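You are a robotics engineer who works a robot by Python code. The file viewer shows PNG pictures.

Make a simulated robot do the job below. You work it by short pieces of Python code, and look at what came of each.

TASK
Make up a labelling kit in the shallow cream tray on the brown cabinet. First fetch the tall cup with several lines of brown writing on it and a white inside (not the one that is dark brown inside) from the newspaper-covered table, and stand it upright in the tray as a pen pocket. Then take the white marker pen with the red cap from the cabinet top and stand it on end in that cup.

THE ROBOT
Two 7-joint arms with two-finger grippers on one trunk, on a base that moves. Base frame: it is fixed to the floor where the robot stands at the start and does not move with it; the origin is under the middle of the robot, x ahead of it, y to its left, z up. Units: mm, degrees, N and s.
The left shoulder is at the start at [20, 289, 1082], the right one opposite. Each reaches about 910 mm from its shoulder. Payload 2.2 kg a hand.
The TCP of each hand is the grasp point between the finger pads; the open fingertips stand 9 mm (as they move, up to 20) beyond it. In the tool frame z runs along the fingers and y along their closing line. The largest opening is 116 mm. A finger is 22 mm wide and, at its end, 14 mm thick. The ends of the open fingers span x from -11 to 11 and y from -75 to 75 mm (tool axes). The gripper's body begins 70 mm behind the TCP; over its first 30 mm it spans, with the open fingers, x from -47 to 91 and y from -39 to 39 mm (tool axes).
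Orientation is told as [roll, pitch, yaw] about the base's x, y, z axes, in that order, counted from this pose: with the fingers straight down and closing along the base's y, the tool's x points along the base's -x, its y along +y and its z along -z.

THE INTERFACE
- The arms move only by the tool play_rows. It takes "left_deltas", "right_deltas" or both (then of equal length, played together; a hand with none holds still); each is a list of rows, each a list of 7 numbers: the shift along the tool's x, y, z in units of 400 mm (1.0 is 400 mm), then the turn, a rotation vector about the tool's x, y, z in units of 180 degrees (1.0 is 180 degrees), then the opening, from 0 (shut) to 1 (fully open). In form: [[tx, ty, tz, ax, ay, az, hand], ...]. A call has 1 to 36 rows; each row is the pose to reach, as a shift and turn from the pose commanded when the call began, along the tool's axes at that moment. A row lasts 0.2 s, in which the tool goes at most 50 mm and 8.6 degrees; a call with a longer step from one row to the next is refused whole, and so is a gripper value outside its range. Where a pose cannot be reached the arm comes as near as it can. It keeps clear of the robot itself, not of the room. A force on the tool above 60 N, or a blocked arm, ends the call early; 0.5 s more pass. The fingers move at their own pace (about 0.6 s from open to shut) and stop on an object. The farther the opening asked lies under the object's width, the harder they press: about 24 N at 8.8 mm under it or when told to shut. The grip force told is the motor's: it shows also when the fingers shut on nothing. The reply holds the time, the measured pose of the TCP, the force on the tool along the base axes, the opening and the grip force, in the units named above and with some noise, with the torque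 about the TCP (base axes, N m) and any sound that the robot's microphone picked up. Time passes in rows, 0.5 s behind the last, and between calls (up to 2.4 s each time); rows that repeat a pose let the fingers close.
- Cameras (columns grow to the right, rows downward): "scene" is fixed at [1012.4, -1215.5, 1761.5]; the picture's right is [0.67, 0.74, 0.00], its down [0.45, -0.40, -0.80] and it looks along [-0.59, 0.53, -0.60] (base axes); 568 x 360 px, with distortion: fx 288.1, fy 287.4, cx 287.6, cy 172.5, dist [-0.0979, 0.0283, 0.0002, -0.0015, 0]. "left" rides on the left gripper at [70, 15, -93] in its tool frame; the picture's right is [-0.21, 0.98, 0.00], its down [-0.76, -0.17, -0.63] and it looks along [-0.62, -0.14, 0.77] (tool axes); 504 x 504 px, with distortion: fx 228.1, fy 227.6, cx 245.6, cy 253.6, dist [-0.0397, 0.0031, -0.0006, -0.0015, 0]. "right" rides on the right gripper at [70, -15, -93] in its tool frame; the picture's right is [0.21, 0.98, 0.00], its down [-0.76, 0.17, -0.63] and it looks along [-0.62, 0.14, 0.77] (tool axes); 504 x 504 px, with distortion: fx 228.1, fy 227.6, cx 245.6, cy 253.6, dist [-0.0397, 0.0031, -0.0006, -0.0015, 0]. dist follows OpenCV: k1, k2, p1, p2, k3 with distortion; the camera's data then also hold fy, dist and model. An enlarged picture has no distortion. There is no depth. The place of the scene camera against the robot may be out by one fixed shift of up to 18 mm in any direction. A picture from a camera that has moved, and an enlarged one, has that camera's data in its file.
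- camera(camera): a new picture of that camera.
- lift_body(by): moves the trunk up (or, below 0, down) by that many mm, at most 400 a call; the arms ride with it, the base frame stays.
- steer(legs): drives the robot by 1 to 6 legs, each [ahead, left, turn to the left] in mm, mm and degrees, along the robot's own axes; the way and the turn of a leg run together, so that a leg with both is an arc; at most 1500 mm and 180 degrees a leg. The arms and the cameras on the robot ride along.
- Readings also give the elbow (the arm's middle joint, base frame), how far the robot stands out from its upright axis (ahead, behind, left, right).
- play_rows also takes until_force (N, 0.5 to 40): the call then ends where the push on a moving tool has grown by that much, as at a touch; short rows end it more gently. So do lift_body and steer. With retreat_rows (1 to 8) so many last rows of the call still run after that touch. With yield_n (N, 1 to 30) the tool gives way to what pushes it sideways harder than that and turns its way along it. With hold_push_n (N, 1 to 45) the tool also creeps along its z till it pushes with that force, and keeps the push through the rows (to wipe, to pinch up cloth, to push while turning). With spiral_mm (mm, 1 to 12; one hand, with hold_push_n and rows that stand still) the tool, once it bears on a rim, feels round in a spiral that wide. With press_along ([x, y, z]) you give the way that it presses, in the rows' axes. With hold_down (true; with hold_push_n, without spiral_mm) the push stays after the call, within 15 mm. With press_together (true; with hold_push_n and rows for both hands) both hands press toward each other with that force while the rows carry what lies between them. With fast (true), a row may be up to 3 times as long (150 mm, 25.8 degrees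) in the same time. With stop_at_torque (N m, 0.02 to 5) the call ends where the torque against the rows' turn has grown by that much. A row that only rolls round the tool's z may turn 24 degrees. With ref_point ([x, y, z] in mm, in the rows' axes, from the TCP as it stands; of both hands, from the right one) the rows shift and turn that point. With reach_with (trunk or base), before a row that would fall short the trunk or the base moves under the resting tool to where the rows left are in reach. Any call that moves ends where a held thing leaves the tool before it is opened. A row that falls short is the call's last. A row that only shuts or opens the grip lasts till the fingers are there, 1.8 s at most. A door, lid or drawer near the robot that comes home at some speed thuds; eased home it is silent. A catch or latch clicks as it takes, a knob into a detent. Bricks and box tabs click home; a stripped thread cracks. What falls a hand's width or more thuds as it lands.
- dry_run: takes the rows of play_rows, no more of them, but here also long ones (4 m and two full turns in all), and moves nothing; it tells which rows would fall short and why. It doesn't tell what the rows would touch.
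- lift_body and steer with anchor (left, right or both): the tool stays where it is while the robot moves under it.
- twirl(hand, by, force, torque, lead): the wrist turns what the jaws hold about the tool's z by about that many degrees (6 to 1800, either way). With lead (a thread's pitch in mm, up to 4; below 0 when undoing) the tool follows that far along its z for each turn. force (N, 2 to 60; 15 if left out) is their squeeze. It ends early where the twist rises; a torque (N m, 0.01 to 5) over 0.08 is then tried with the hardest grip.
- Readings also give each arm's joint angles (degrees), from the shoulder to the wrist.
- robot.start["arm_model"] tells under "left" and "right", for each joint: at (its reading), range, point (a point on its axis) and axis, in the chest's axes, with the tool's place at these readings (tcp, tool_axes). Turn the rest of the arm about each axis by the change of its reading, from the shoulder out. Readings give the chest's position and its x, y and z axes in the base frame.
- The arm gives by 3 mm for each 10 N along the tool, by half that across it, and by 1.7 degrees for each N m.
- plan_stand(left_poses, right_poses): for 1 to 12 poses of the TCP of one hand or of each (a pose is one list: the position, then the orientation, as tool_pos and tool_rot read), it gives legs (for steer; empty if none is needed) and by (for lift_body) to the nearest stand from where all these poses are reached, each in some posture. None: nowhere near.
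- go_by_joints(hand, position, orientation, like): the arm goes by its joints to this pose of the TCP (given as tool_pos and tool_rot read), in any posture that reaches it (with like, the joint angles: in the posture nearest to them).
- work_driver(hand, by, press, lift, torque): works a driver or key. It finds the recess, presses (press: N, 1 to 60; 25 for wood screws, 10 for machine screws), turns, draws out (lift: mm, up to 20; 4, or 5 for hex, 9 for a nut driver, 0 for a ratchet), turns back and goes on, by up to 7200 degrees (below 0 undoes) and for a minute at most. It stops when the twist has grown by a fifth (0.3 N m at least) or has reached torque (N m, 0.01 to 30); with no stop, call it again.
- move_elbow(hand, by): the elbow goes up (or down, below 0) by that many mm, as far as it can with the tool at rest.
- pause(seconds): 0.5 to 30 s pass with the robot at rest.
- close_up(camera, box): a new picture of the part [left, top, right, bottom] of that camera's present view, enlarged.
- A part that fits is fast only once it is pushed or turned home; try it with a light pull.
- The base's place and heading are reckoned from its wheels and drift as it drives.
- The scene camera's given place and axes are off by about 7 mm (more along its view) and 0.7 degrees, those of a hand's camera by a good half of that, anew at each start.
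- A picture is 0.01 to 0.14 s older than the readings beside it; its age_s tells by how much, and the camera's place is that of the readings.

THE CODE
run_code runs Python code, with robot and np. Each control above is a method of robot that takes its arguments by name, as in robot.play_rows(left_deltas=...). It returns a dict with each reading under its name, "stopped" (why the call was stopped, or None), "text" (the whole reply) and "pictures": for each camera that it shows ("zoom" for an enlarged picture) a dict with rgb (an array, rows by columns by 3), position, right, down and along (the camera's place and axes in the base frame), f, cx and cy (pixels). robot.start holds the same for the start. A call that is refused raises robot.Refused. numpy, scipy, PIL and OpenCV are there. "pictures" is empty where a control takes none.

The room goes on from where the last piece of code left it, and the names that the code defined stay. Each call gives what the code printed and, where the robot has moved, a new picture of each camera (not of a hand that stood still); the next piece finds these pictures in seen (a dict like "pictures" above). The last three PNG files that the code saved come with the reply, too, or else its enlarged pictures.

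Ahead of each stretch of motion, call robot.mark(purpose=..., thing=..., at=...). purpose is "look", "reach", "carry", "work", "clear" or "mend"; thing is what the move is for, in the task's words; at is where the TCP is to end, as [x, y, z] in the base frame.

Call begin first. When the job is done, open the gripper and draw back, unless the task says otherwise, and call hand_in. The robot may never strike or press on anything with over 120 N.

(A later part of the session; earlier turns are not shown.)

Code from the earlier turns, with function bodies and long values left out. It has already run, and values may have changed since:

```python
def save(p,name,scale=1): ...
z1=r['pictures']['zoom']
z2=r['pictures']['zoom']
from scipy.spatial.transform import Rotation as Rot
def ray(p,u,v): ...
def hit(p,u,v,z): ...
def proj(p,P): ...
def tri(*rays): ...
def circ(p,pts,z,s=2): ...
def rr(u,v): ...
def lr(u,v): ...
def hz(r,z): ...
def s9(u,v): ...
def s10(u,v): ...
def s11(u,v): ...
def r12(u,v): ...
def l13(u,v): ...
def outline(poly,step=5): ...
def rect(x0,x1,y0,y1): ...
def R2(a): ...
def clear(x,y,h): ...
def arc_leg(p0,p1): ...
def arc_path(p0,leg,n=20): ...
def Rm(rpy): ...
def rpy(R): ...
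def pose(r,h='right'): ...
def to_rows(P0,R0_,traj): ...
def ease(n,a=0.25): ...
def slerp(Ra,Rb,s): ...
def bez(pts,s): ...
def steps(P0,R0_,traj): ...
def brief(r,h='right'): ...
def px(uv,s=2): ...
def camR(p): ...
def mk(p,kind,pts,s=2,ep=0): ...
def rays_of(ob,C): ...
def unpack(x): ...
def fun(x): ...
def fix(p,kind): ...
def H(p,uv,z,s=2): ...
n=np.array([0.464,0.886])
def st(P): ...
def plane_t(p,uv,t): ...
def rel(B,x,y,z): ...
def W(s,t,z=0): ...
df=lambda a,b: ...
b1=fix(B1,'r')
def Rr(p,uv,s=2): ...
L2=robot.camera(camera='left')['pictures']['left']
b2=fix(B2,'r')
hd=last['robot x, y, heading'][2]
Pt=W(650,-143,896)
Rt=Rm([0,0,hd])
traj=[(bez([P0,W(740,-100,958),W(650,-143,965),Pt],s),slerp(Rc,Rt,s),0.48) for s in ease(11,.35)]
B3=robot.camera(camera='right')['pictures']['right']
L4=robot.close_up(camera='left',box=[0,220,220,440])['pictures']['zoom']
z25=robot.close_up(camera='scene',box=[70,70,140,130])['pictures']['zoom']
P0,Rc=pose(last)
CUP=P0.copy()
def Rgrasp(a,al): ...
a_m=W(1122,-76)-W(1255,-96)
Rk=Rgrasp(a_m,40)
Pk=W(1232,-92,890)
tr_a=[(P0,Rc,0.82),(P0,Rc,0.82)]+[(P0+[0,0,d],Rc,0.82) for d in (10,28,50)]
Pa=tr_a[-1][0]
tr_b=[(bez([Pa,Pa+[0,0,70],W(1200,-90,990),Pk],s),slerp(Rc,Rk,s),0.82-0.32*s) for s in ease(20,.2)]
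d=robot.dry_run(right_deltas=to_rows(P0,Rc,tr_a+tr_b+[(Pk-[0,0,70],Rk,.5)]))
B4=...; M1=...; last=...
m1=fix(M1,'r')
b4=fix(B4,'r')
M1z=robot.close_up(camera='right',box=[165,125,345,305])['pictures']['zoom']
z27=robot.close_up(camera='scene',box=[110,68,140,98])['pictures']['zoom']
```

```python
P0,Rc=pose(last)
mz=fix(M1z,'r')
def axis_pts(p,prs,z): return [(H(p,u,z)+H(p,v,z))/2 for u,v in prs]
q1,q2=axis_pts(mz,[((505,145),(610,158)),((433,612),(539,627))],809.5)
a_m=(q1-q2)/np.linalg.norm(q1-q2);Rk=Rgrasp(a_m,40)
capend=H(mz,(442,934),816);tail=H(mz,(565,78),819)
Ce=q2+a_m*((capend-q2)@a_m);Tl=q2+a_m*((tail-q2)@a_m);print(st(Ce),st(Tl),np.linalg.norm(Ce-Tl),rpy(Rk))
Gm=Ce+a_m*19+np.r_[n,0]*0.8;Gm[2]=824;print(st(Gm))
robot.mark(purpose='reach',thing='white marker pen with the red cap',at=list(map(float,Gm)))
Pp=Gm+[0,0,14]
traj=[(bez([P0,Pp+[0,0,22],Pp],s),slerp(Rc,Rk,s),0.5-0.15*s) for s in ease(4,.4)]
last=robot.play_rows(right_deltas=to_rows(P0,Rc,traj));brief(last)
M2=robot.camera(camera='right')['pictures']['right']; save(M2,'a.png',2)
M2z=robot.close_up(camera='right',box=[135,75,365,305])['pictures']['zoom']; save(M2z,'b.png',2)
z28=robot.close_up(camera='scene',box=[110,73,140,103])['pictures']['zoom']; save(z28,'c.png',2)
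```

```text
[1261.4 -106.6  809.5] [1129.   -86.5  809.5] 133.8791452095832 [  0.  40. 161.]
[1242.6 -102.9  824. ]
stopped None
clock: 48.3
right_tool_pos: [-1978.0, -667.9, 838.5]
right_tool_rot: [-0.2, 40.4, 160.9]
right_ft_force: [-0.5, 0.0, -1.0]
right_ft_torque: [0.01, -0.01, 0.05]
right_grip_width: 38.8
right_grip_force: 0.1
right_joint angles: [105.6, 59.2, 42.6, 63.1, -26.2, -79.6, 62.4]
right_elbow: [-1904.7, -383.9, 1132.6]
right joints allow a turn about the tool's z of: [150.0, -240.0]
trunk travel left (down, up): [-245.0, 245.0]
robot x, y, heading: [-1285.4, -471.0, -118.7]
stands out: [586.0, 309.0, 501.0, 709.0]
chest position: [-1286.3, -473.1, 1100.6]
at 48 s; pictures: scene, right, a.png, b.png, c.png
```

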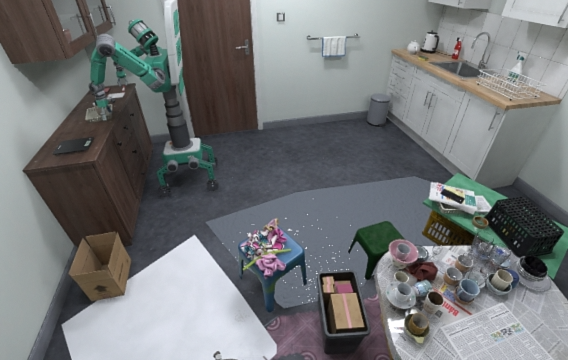

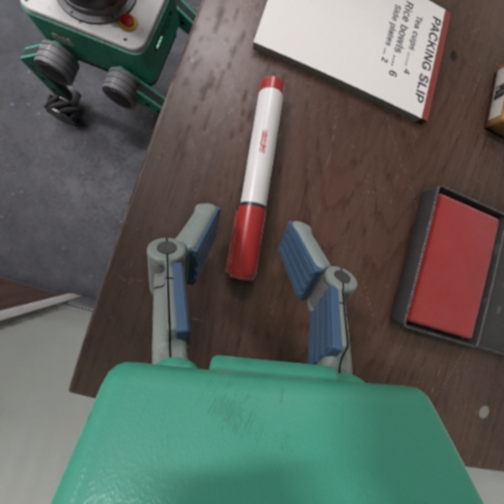

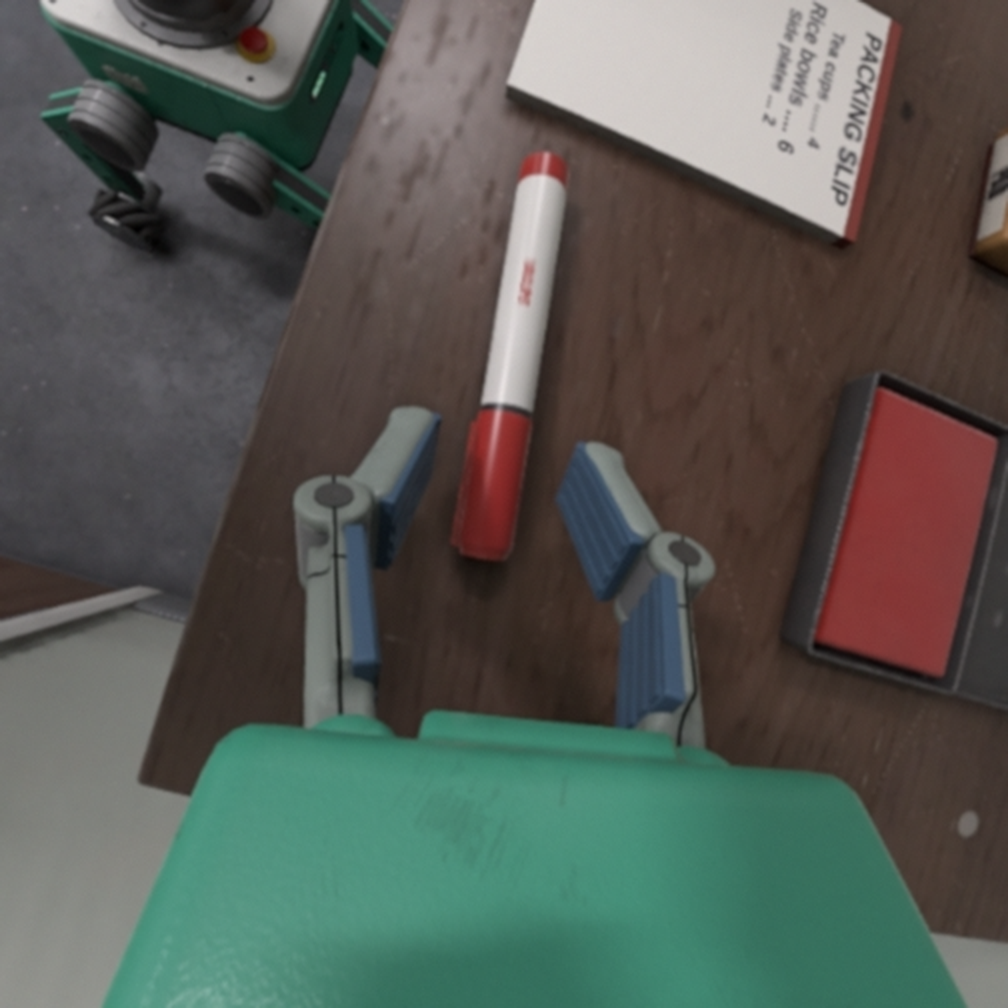

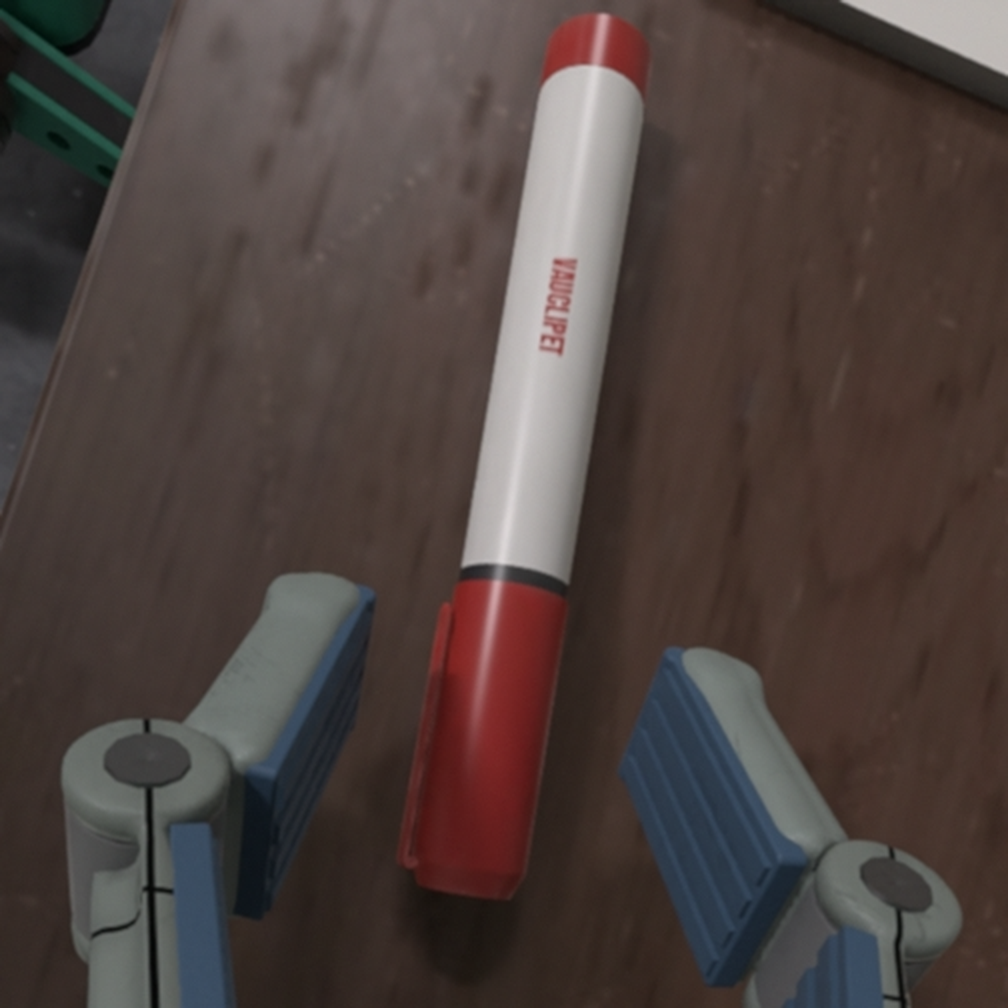

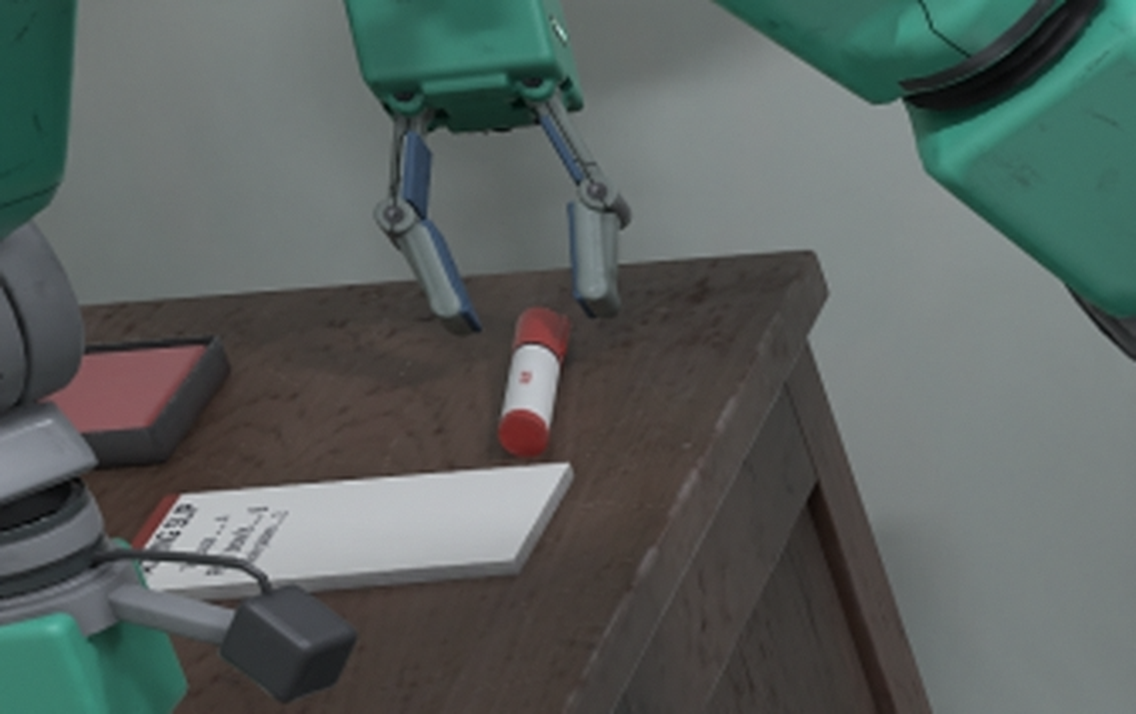

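```python
m2=fix(M2,'r');m2z=fix(M2z,'r');P0,Rc=pose(last)
for nm,ra in [('dot',[Rr(m1,(874,786)),Rr(m2,(968,824))]),('knot',[Rr(m1,(828,214)),Rr(m2,(907,110))]),('scratch',[Rr(mz,(293,302)),Rr(m2z,(319,258))]),('padc',[Rr(m1,(504,215)),Rr(m2,(507,84))]),('tailtop',[Rr(mz,(558,129)),Rr(m2z,(593,65))])]:
    P,er=tri(*ra);print(nm,st(P),er)
for z in (792,796,800,804):
    print(z,np.linalg.norm(H(m1,(874,786),z)-H(mz,(293,302),z)),np.linalg.norm(H(m2,(968,824),z)-H(m2z,(319,258),z)))
for z in (806,810):
    print([Rc.T@(q-P0) for q in axis_pts(m2z,[((538,92),(644,108)),((461,569),(570,585)),((420,860),(527,874))],z)])
for nm,uv,y in [('L low',(357,727),-20),('L up',(376,592),-20),('R low',(618,770),20),('R up',(667,648),20)]:
    o,d=Rr(m2z,uv);o=Rc.T@(o-P0);d=Rc.T@d;print(nm,[o+d*(zz-o[2])/d[2] for zz in (14,19)])
print(st(P0))
```

```text
dot [1311.3 -349.4  799.8] [0.7, 0.7]
knot [1023.5 -226.5  801.4] [0.1, 0.1]
scratch [1170.   -54.2  798.6] [0.4, 0.4]
padc [1098.1  -64.5  804. ] [0.4, 0.4]
tailtop [1135.6  -86.4  816.1] [0.5, 0.5]
792 339.95346849148257 342.0297823219552
796 333.6532469544343 333.7257725126757
800 327.3530254173856 325.4217627033963
804 321.0528038803371 317.1177528941168
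[array([63.1,  2.3, 96.4]), array([ 3.1,  2.4, 45.3]), array([-32.2,   3.1,  15.2])]
[array([63.3,  1.7, 91.3]), array([ 4.9,  1.9, 41.6]), array([-29.5,   2.5,  12.3])]
L low [array([ -8.3, -18.4,  14. ]), array([-12. , -18.4,  19. ])]
L up [array([ 12.7, -18.9,  14. ]), array([ 10. , -18.9,  19. ])]
R low [array([-8. , 19.1, 14. ]), array([-11.7,  20.8,  19. ])]
R up [array([12.6, 19.3, 14. ]), array([ 9.9, 21. , 19. ])]
[1242.2 -102.9  838.5]
at 48 s; pictures: none, as the robot has not moved
```

```python
y_=Rc[:,1]
traj=[(P0+y_*0.7*min(1,d/10)-[0,0,d],Rc,0.30) for d in (5,10,14,17)]
last=robot.play_rows(right_deltas=to_rows(P0,Rc,traj),until_force=3.5);brief(last)
P1,R1=pose(last)
up=1.2 if last['stopped'] else 0
last=robot.play_rows(right_deltas=to_rows(P1,R1,[(P1+[0,0,up],R1,0.10)]*2));brief(last)
M3z=robot.close_up(camera='right',box=[110,30,390,310])['pictures']['zoom']; save(M3z,'b.png',2)
z29=robot.close_up(camera='scene',box=[110,73,140,103])['pictures']['zoom']; save(z29,'c.png',2)
```

```text
stopped None
clock: 49.5
right_tool_pos: [-1978.5, -669.0, 823.0]
right_tool_rot: [0.4, 40.2, 161.3]
right_ft_force: [0.6, -0.1, 1.2]
right_ft_torque: [0.04, 0.0, 0.01]
right_grip_width: 33.6
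right_grip_force: 0.1
right_joint angles: [103.4, 58.5, 42.7, 62.0, -25.2, -78.4, 60.7]
right_elbow: [-1904.2, -387.8, 1126.6]
right joints allow a turn about the tool's z of: [150.0, -240.0]
trunk travel left (down, up): [-245.0, 245.0]
robot x, y, heading: [-1285.4, -471.0, -118.7]
stands out: [586.0, 309.0, 502.0, 709.0]
chest position: [-1286.1, -473.1, 1100.6]
stopped None
clock: 50.9
right_tool_pos: [-1978.6, -668.6, 822.7]
right_tool_rot: [-0.1, 40.1, 161.0]
right_ft_force: [-0.5, 0.5, 3.1]
right_mean force: [0.37, 0.1, 2.54]
right_ft_torque: [0.01, -0.04, -0.03]
right_grip_width: 19.2
right_grip_force: 21.7
right_joint angles: [102.6, 58.7, 44.3, 61.9, -26.6, -78.7, 61.5]
right_elbow: [-1907.6, -387.9, 1121.4]
right joints allow a turn about the tool's z of: [150.0, -240.0]
trunk travel left (down, up): [-245.0, 245.0]
robot x, y, heading: [-1285.4, -471.0, -118.7]
stands out: [587.0, 309.0, 501.0, 708.0]
chest position: [-1285.7, -472.9, 1100.9]
at 51 s; pictures: scene, right, b.png, c.png
```

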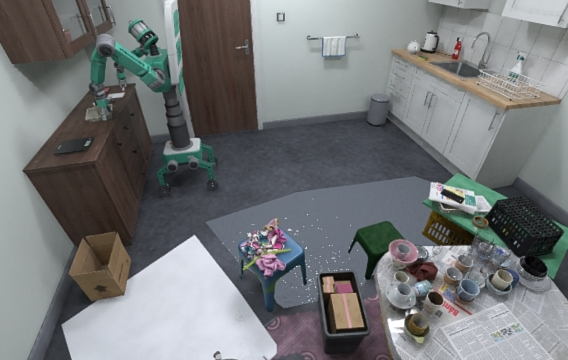

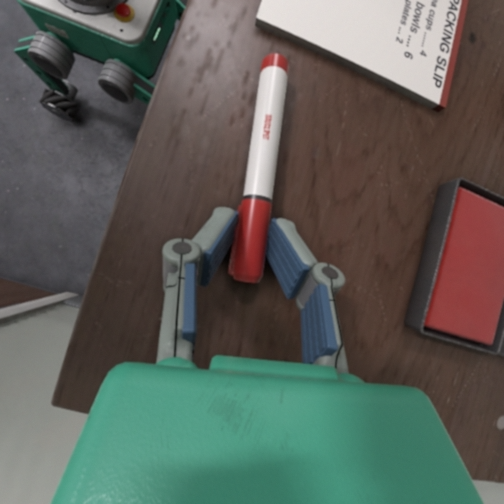

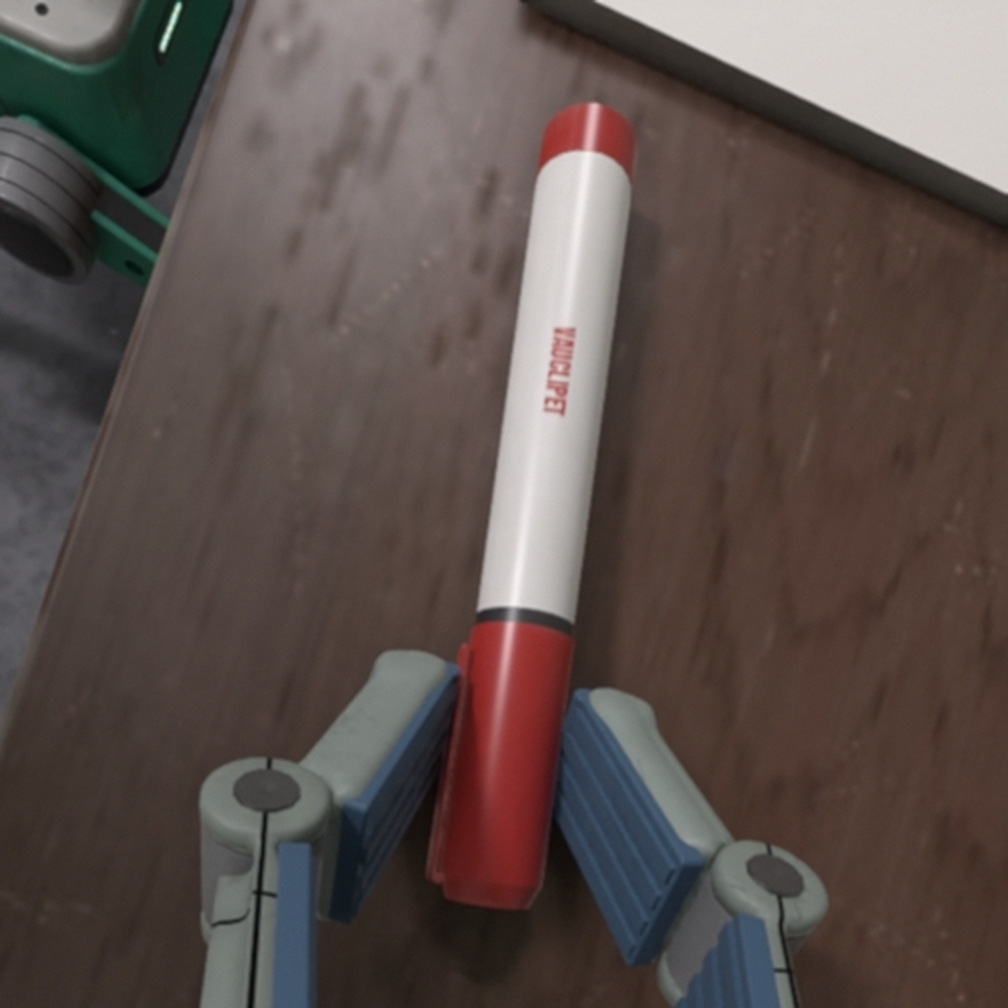

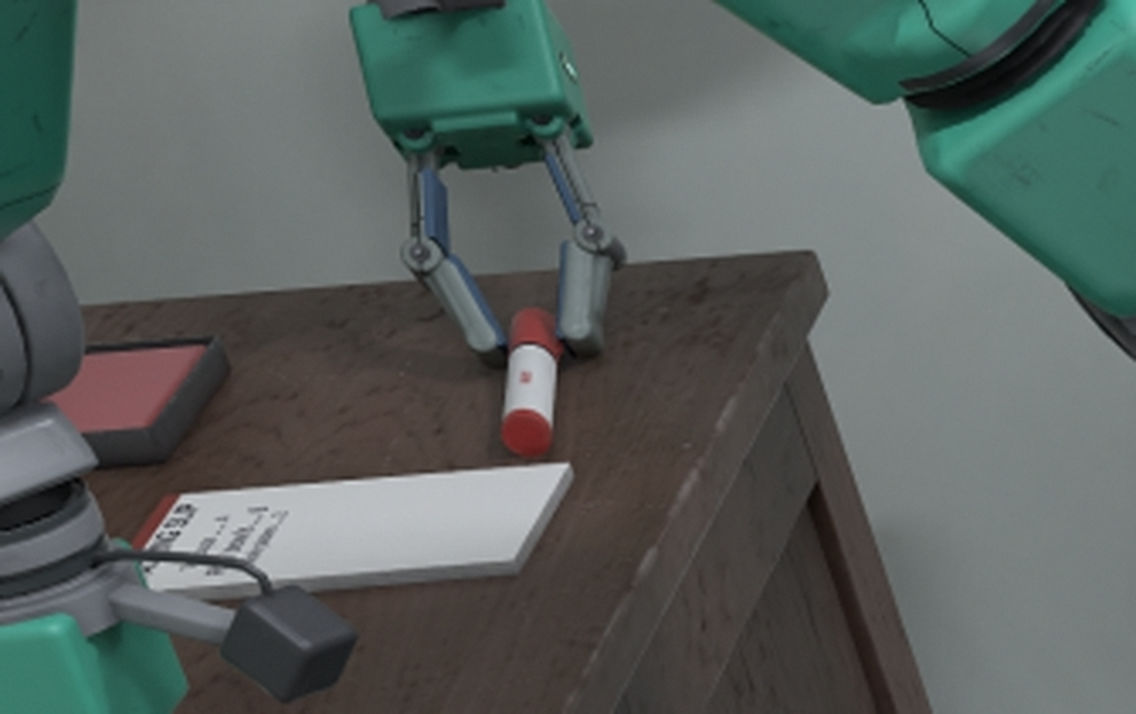

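```python
P0,Rc=pose(last);m3=fix(M3z,'r')
q1,q2=axis_pts(m3,[((537,175),(633,185)),((476,611),(576,623))],810)
a3=(q1-q2)/np.linalg.norm(q1-q2)
tl3=q2+a3*((H(m3,(590,101),819.5)-q2)@a3)
a_t=Rc.T@a3;tail_t=Rc.T@(tl3-P0);print(a_t.round(3).tolist(),tail_t)
def Rplace(hdeg):
    h=np.r_[R2(hdeg)@[1,0],0];Z=np.array([0,0,1.]);al=np.radians(40)
    x=-Z*np.cos(al)-h*np.sin(al);z=-Z*np.sin(al)+h*np.cos(al);R=np.array([x,np.cross(z,x),z]).T
    v=R@a_t;return Rot.from_rotvec(np.cross(v,-Z)).as_matrix()@R,h
Rp,hv=Rplace(hd+15)
CC=np.array([-1471.8,-976.0])
Ph=np.r_[CC,924]-Rp@tail_t;print(st(Ph),rpy(Rp))
traj=[(P0+[0,0,d],Rc,0.08) for d in (6,20)]
Pa=traj[-1][0]
ss=ease(22,.2)
traj+=[(bez([Pa,Pa+[0,0,90],W(1000,40,960),W(740,-90,1050),Ph],s),slerp(Rc,Rp,s),0.08) for s in ss]
print(steps(P0,Rc,traj))
sh=rel(np.array(last['robot x, y, heading']),20,-289,1101)
for P,R,g in traj[::2]+[traj[-1]]:
    wr=P-R[:,2]*208;d=np.linalg.norm(wr-sh);u_=(wr-sh)/d;l=(365**2-337**2+d*d)/(2*d);upv=np.array([0,0,1.])-u_*u_[2];upv/=np.linalg.norm(upv)
    el=sh+u_*l+upv*np.sqrt(365**2-l*l)
    pts=np.array([st(el+(wr-el)*k) for k in np.linspace(0,1,20)])
    cl=np.hypot(np.maximum(pts[:,1]+60,0),np.maximum(1295-pts[:,2],0)).min()
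    print('tail',st(P+R@tail_t),'wrist',st(wr),'elbow',st(el),'axis to cupboard',round(cl))
print(robot.dry_run(right_deltas=to_rows(P0,Rc,traj+[(Ph-[0,0,120],Rp,.08)]))['text'])
```

```text
[0.765, -0.023, 0.644] [79.3 -1.2 83.4]
[ 655.2 -129.  1038.3] [   2.1  -49.9 -105.3]
(np.float64(44.2), np.float64(6.5))
tail [1129.6  -85.3  816. ] wrist [1374.8 -124.3  987.8] elbow [1217.2   92.4 1192.2] axis to cupboard 179
tail [1129.8  -83.4  833.1] wrist [1372.1 -123.2 1008.9] elbow [1213.5   96.  1210. ] axis to cupboard 168
tail [1124.7  -71.8  845.4] wrist [1352.5 -113.4 1039.2] elbow [1200.7  104.  1247.2] axis to cupboard 148
tail [1097.9  -47.9  859.8] wrist [1300.3  -86.6 1080.5] elbow [1168.6  123.7 1308.5] axis to cupboard 126
tail [1051.2  -24.3  870.7] wrist [1225.9  -52.4 1115.5] elbow [1123.3  151.5 1363.4] axis to cupboard 120
tail [991.   -8.7 880.2] wrist [1137.6  -19.2 1143.9] elbow [1071.8  184.7 1404.1] axis to cupboard 125
tail [922.7  -5.5 889.6] wrist [1042.4    7.8 1166.5] elbow [1023.6  218.5 1428.9] axis to cupboard 133
tail [851.7 -16.6 899.6] wrist [ 947.1   25.5 1183. ] elbow [ 985.2  241.7 1438.6] axis to cupboard 138
tail [783.2 -41.2 909.8] wrist [ 858.    33.1 1192.8] elbow [ 951.5  246.4 1436.4] axis to cupboard 137
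tail [722.4 -76.1 918.9] wrist [ 781.5   32.3 1194.4] elbow [ 916.8  237.7 1424.9] axis to cupboard 136
tail [ 675.5 -114.   924.2] wrist [ 724.9   27.5 1186.3] elbow [ 884.8  224.8 1407.9] axis to cupboard 138
tail [ 654.4 -136.5  924.4] wrist [ 700.6   25.  1175.4] elbow [ 868.1  216.7 1396.2] axis to cupboard 143
tail [ 650.8 -141.   924. ] wrist [ 696.6   24.7 1172.3] elbow [ 864.9  215.  1393.8] axis to cupboard 144
every row is in reach
at 51 s; pictures: scene
```

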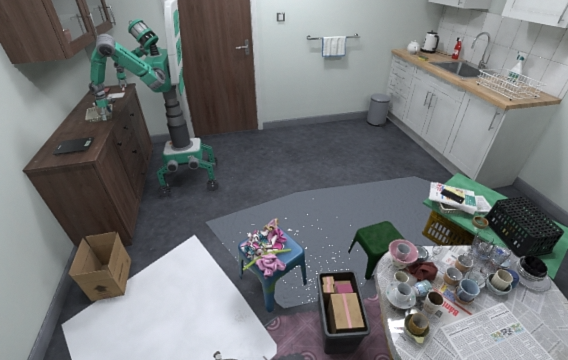

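```python
robot.mark(purpose='carry',thing='white marker pen with the red cap, on end into the cup',at=list(map(float,Ph-[0,0,113])))
last=robot.play_rows(right_deltas=to_rows(P0,Rc,traj));brief(last)
M4z=robot.close_up(camera='right',box=[110,30,390,310])['pictures']['zoom']; save(M4z,'a.png',2)
L5=robot.camera(camera='left')['pictures']['left']; save(L5,'b.png',2)
z30=robot.close_up(camera='scene',box=[70,55,140,130])['pictures']['zoom']; save(z30,'c.png',2)
```

```text
stopped None
clock: 56.8
right_tool_pos: [-1471.3, -963.4, 1035.2]
right_tool_rot: [2.1, -49.9, -105.4]
right_ft_force: [-0.8, 0.0, -0.1]
right_ft_torque: [-0.02, 0.0, 0.01]
right_grip_width: 19.2
right_grip_force: 22.6
right_joint angles: [134.8, -1.3, 57.7, 105.8, -110.4, -49.2, 106.8]
right_elbow: [-1645.6, -602.3, 1345.4]
right joints allow a turn about the tool's z of: [120.0, -150.0]
trunk travel left (down, up): [-245.0, 245.0]
robot x, y, heading: [-1285.4, -471.0, -118.7]
stands out: [552.0, 310.0, 504.0, 354.0]
chest position: [-1282.5, -473.8, 1099.7]
at 57 s; pictures: scene, right, a.png, b.png, c.png
```

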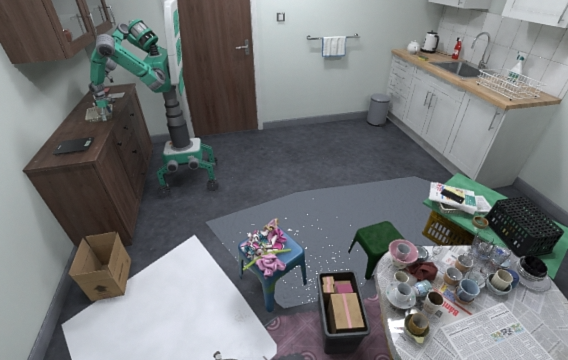

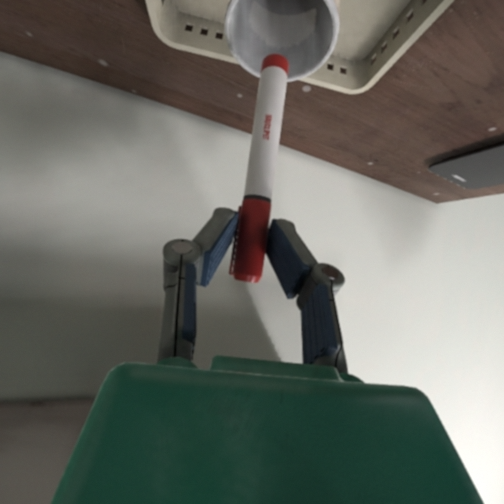

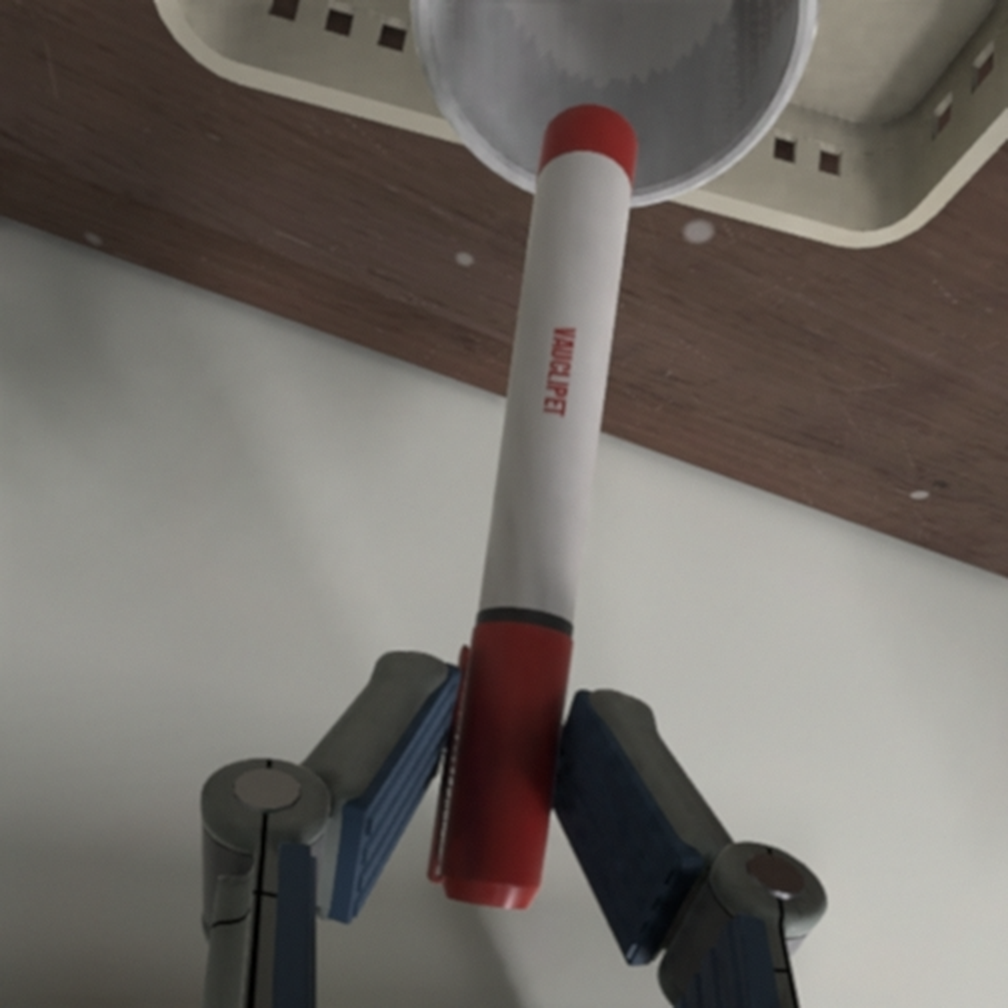

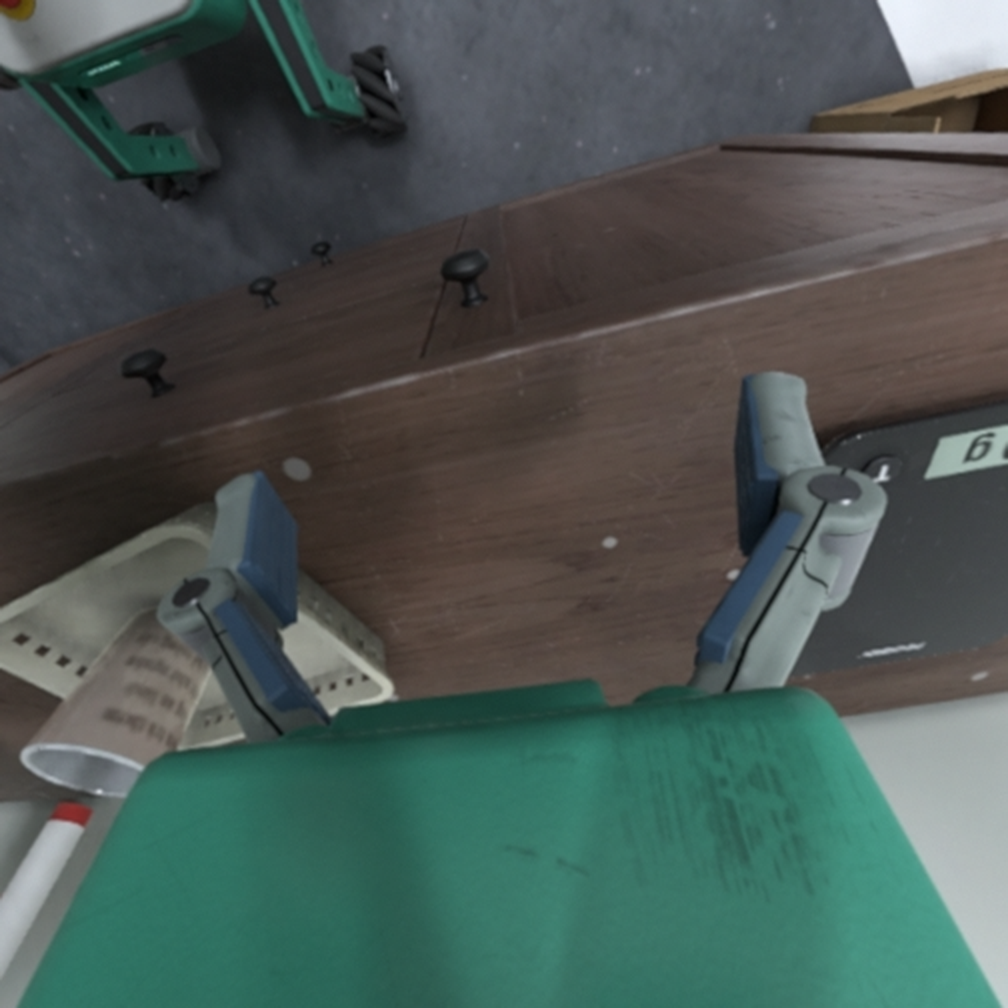

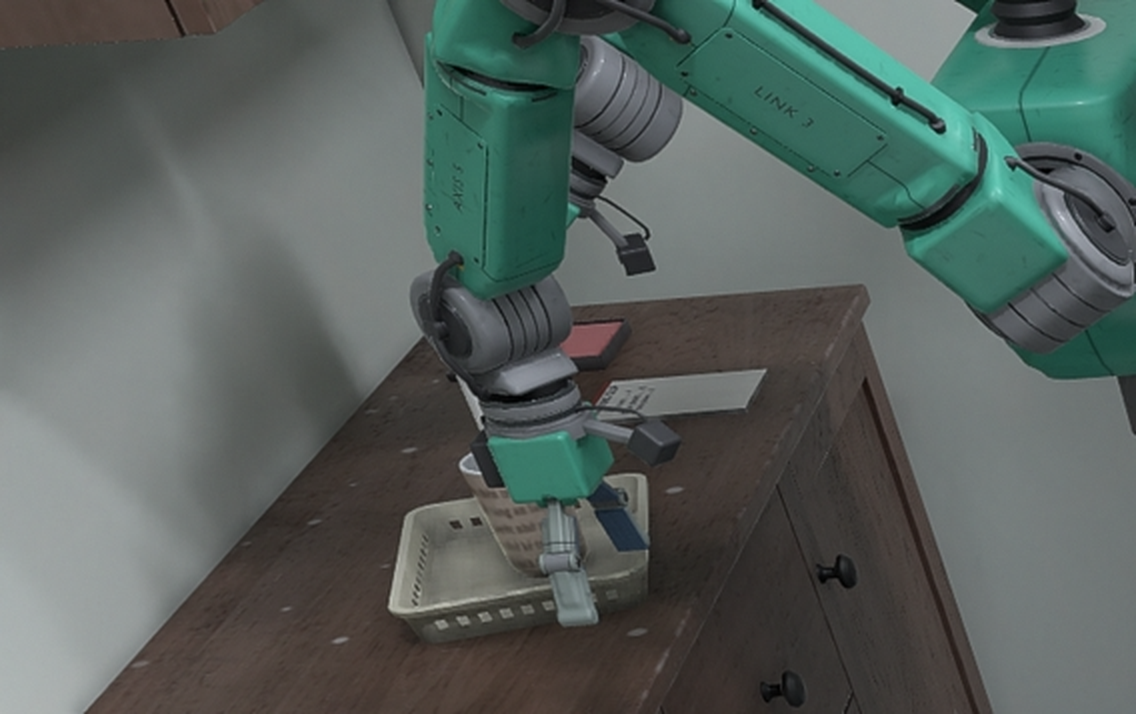

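```python
P0,Rc=pose(last)
cc=circ(fix(M4z,'r'),[(411,10),(425,75),(460,143),(520,190),(650,206),(700,188),(770,130),(805,70),(818,10)],901)
tn=P0+Rc@tail_t;print(cc,tn,Rc@a_t)
off=(cc[0][:2]+CC)/2-tn[:2];print(off);assert np.linalg.norm(off)<12
Pd=P0+np.r_[off,821-tn[2]]
traj=[(bez([P0,np.r_[Pd[:2],P0[2]-20],Pd],s),Rc,0.08) for s in ease(7,.4)]
last=robot.play_rows(right_deltas=to_rows(P0,Rc,traj));brief(last)
if not last['stopped']:
    P1,R1=pose(last)
    last=robot.play_rows(right_deltas=to_rows(P1,R1,[(P1-[0,0,d],R1,0.08) for d in (3,5.5,7.5,9,10.5,12,13.5,15,16.5,18,19.5)]),until_force=2.0);brief(last)
P1,R1=pose(last);print('tail',P1+R1@tail_t)
M5=robot.camera(camera='right')['pictures']['right']; save(M5,'a.png',2)
L6=robot.close_up(camera='left',box=[0,270,160,470])['pictures']['zoom']; save(L6,'b.png',2)
```

```text
(array([-1470.1,  -977.2,    35.1]), 0.4) [-1472.9  -976.1   920.9] [ 0. -0. -1.]
[ 1.9 -0.5]
stopped None
clock: 58.5
right_tool_pos: [-1466.9, -963.6, 936.6]
right_tool_rot: [2.1, -49.9, -105.4]
right_ft_force: [1.1, -0.2, 0.0]
right_ft_torque: [0.03, -0.03, -0.01]
right_grip_width: 19.2
right_grip_force: 21.8
right_joint angles: [125.2, -6.3, 52.1, 106.4, -125.5, -51.1, 120.7]
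right_elbow: [-1635.6, -646.6, 1292.2]
right joints allow a turn about the tool's z of: [110.0, -50.0]
trunk travel left (down, up): [-245.0, 245.0]
robot x, y, heading: [-1285.4, -471.0, -118.7]
stands out: [551.0, 310.0, 505.0, 350.0]
chest position: [-1282.4, -474.1, 1099.7]
stopped stopped in row 6 (right hand): the force on the tool changed by as much as was asked; the commanded pose now lies on the row's line, as far along as the tool got
clock: 60.2
right_tool_pos: [-1468.9, -963.0, 927.9]
right_tool_rot: [2.1, -49.9, -105.4]
right_ft_force: [0.1, 1.3, -0.9]
right_ft_torque: [-0.03, 0.01, 0.01]
right_grip_width: 19.2
right_grip_force: 22.2
right_joint angles: [124.2, -6.4, 51.5, 106.4, -126.8, -51.3, 121.7]
right_elbow: [-1637.6, -648.0, 1288.7]
right joints allow a turn about the tool's z of: [110.0, -50.0]
trunk travel left (down, up): [-245.0, 245.0]
robot x, y, heading: [-1285.4, -471.0, -118.7]
stands out: [551.0, 310.0, 505.0, 350.0]
chest position: [-1282.4, -473.9, 1099.7]
stopped in row 6 (right hand): the force on the tool changed by as much as was asked; the commanded pose now lies on the row's line, as far along as the tool got
tail [-1470.5  -975.7   813.6]
at 60 s; pictures: scene, right, a.png, b.png
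```

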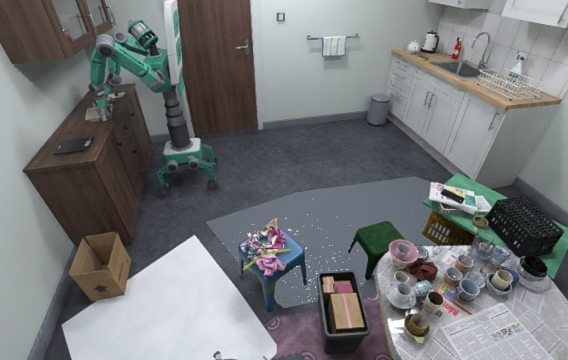

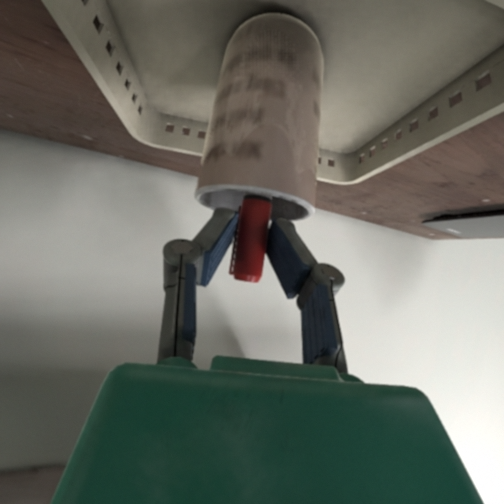

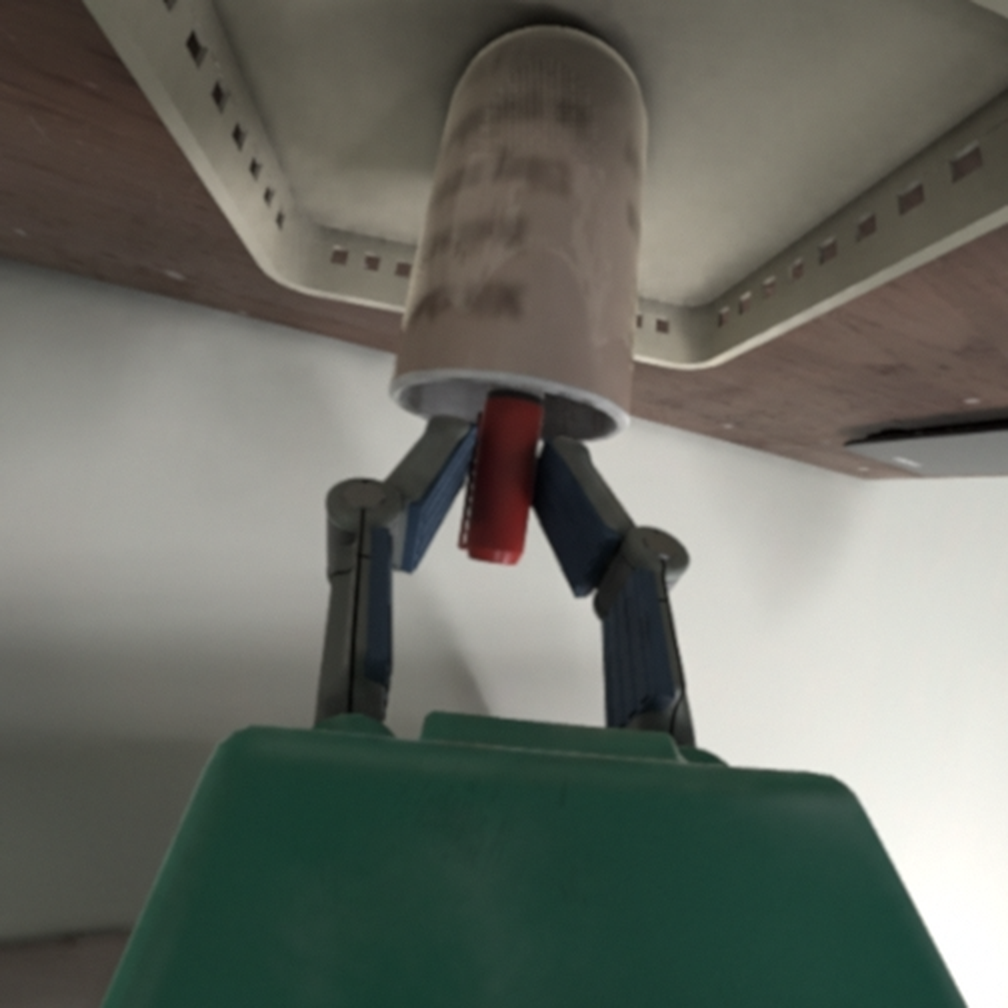

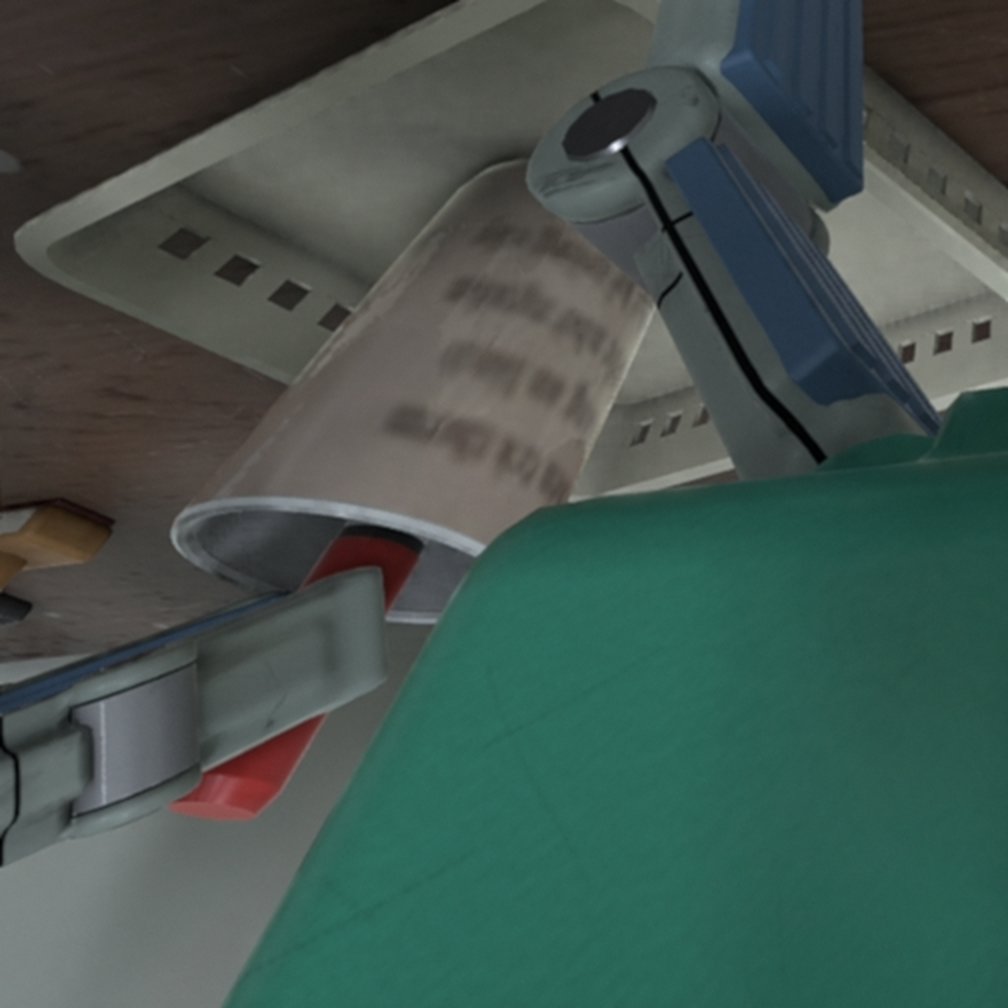

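```python
P0,Rc=pose(last)
Pe=P0-Rc[:,2]*130
robot.mark(purpose='clear',thing='white marker pen standing in the cup',at=list(map(float,Pe)))
traj=[(P0,Rc,0.25),(P0,Rc,0.45),(P0,Rc,0.55)]+[(P0+(Pe-P0)*s,Rc,0.55+0.45*min(1,s*1.5)) for s in ease(7,.4)]
last=robot.play_rows(right_deltas=to_rows(P0,Rc,traj));brief(last)
F1=robot.close_up(camera='right',box=[110,60,390,340])['pictures']['zoom']; save(F1,'a.png',2)
L7=robot.close_up(camera='left',box=[0,270,160,470])['pictures']['zoom']; save(L7,'b.png',2)
n1=robot.close_up(camera='scene',box=[370,220,568,360])['pictures']['zoom']
n2=robot.close_up(camera='scene',box=[20,70,160,180])['pictures']['zoom']
save({'rgb':np.vstack([np.hstack([n1['rgb'],df(n1,z1)]),np.hstack([n2['rgb'],df(n2,z2)])])},'c.png',1.3)
```

```text
stopped None
clock: 63.9
right_tool_pos: [-1447.2, -865.3, 1009.7]
right_tool_rot: [2.1, -50.1, -105.2]
right_ft_force: [-0.2, -0.3, 0.2]
right_ft_torque: [0.03, 0.02, -0.02]
right_grip_width: 114.1
right_grip_force: 0.0
right_joint angles: [138.6, -0.5, 61.0, 124.2, -117.0, -57.2, 124.1]
right_elbow: [-1638.5, -584.1, 1363.5]
right joints allow a turn about the tool's z of: [100.0, -100.0]
trunk travel left (down, up): [-245.0, 245.0]
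robot x, y, heading: [-1285.4, -470.9, -118.7]
stands out: [459.0, 311.0, 505.0, 354.0]
chest position: [-1282.4, -473.4, 1099.7]
at 64 s; pictures: scene, right, a.png, b.png, c.png
```

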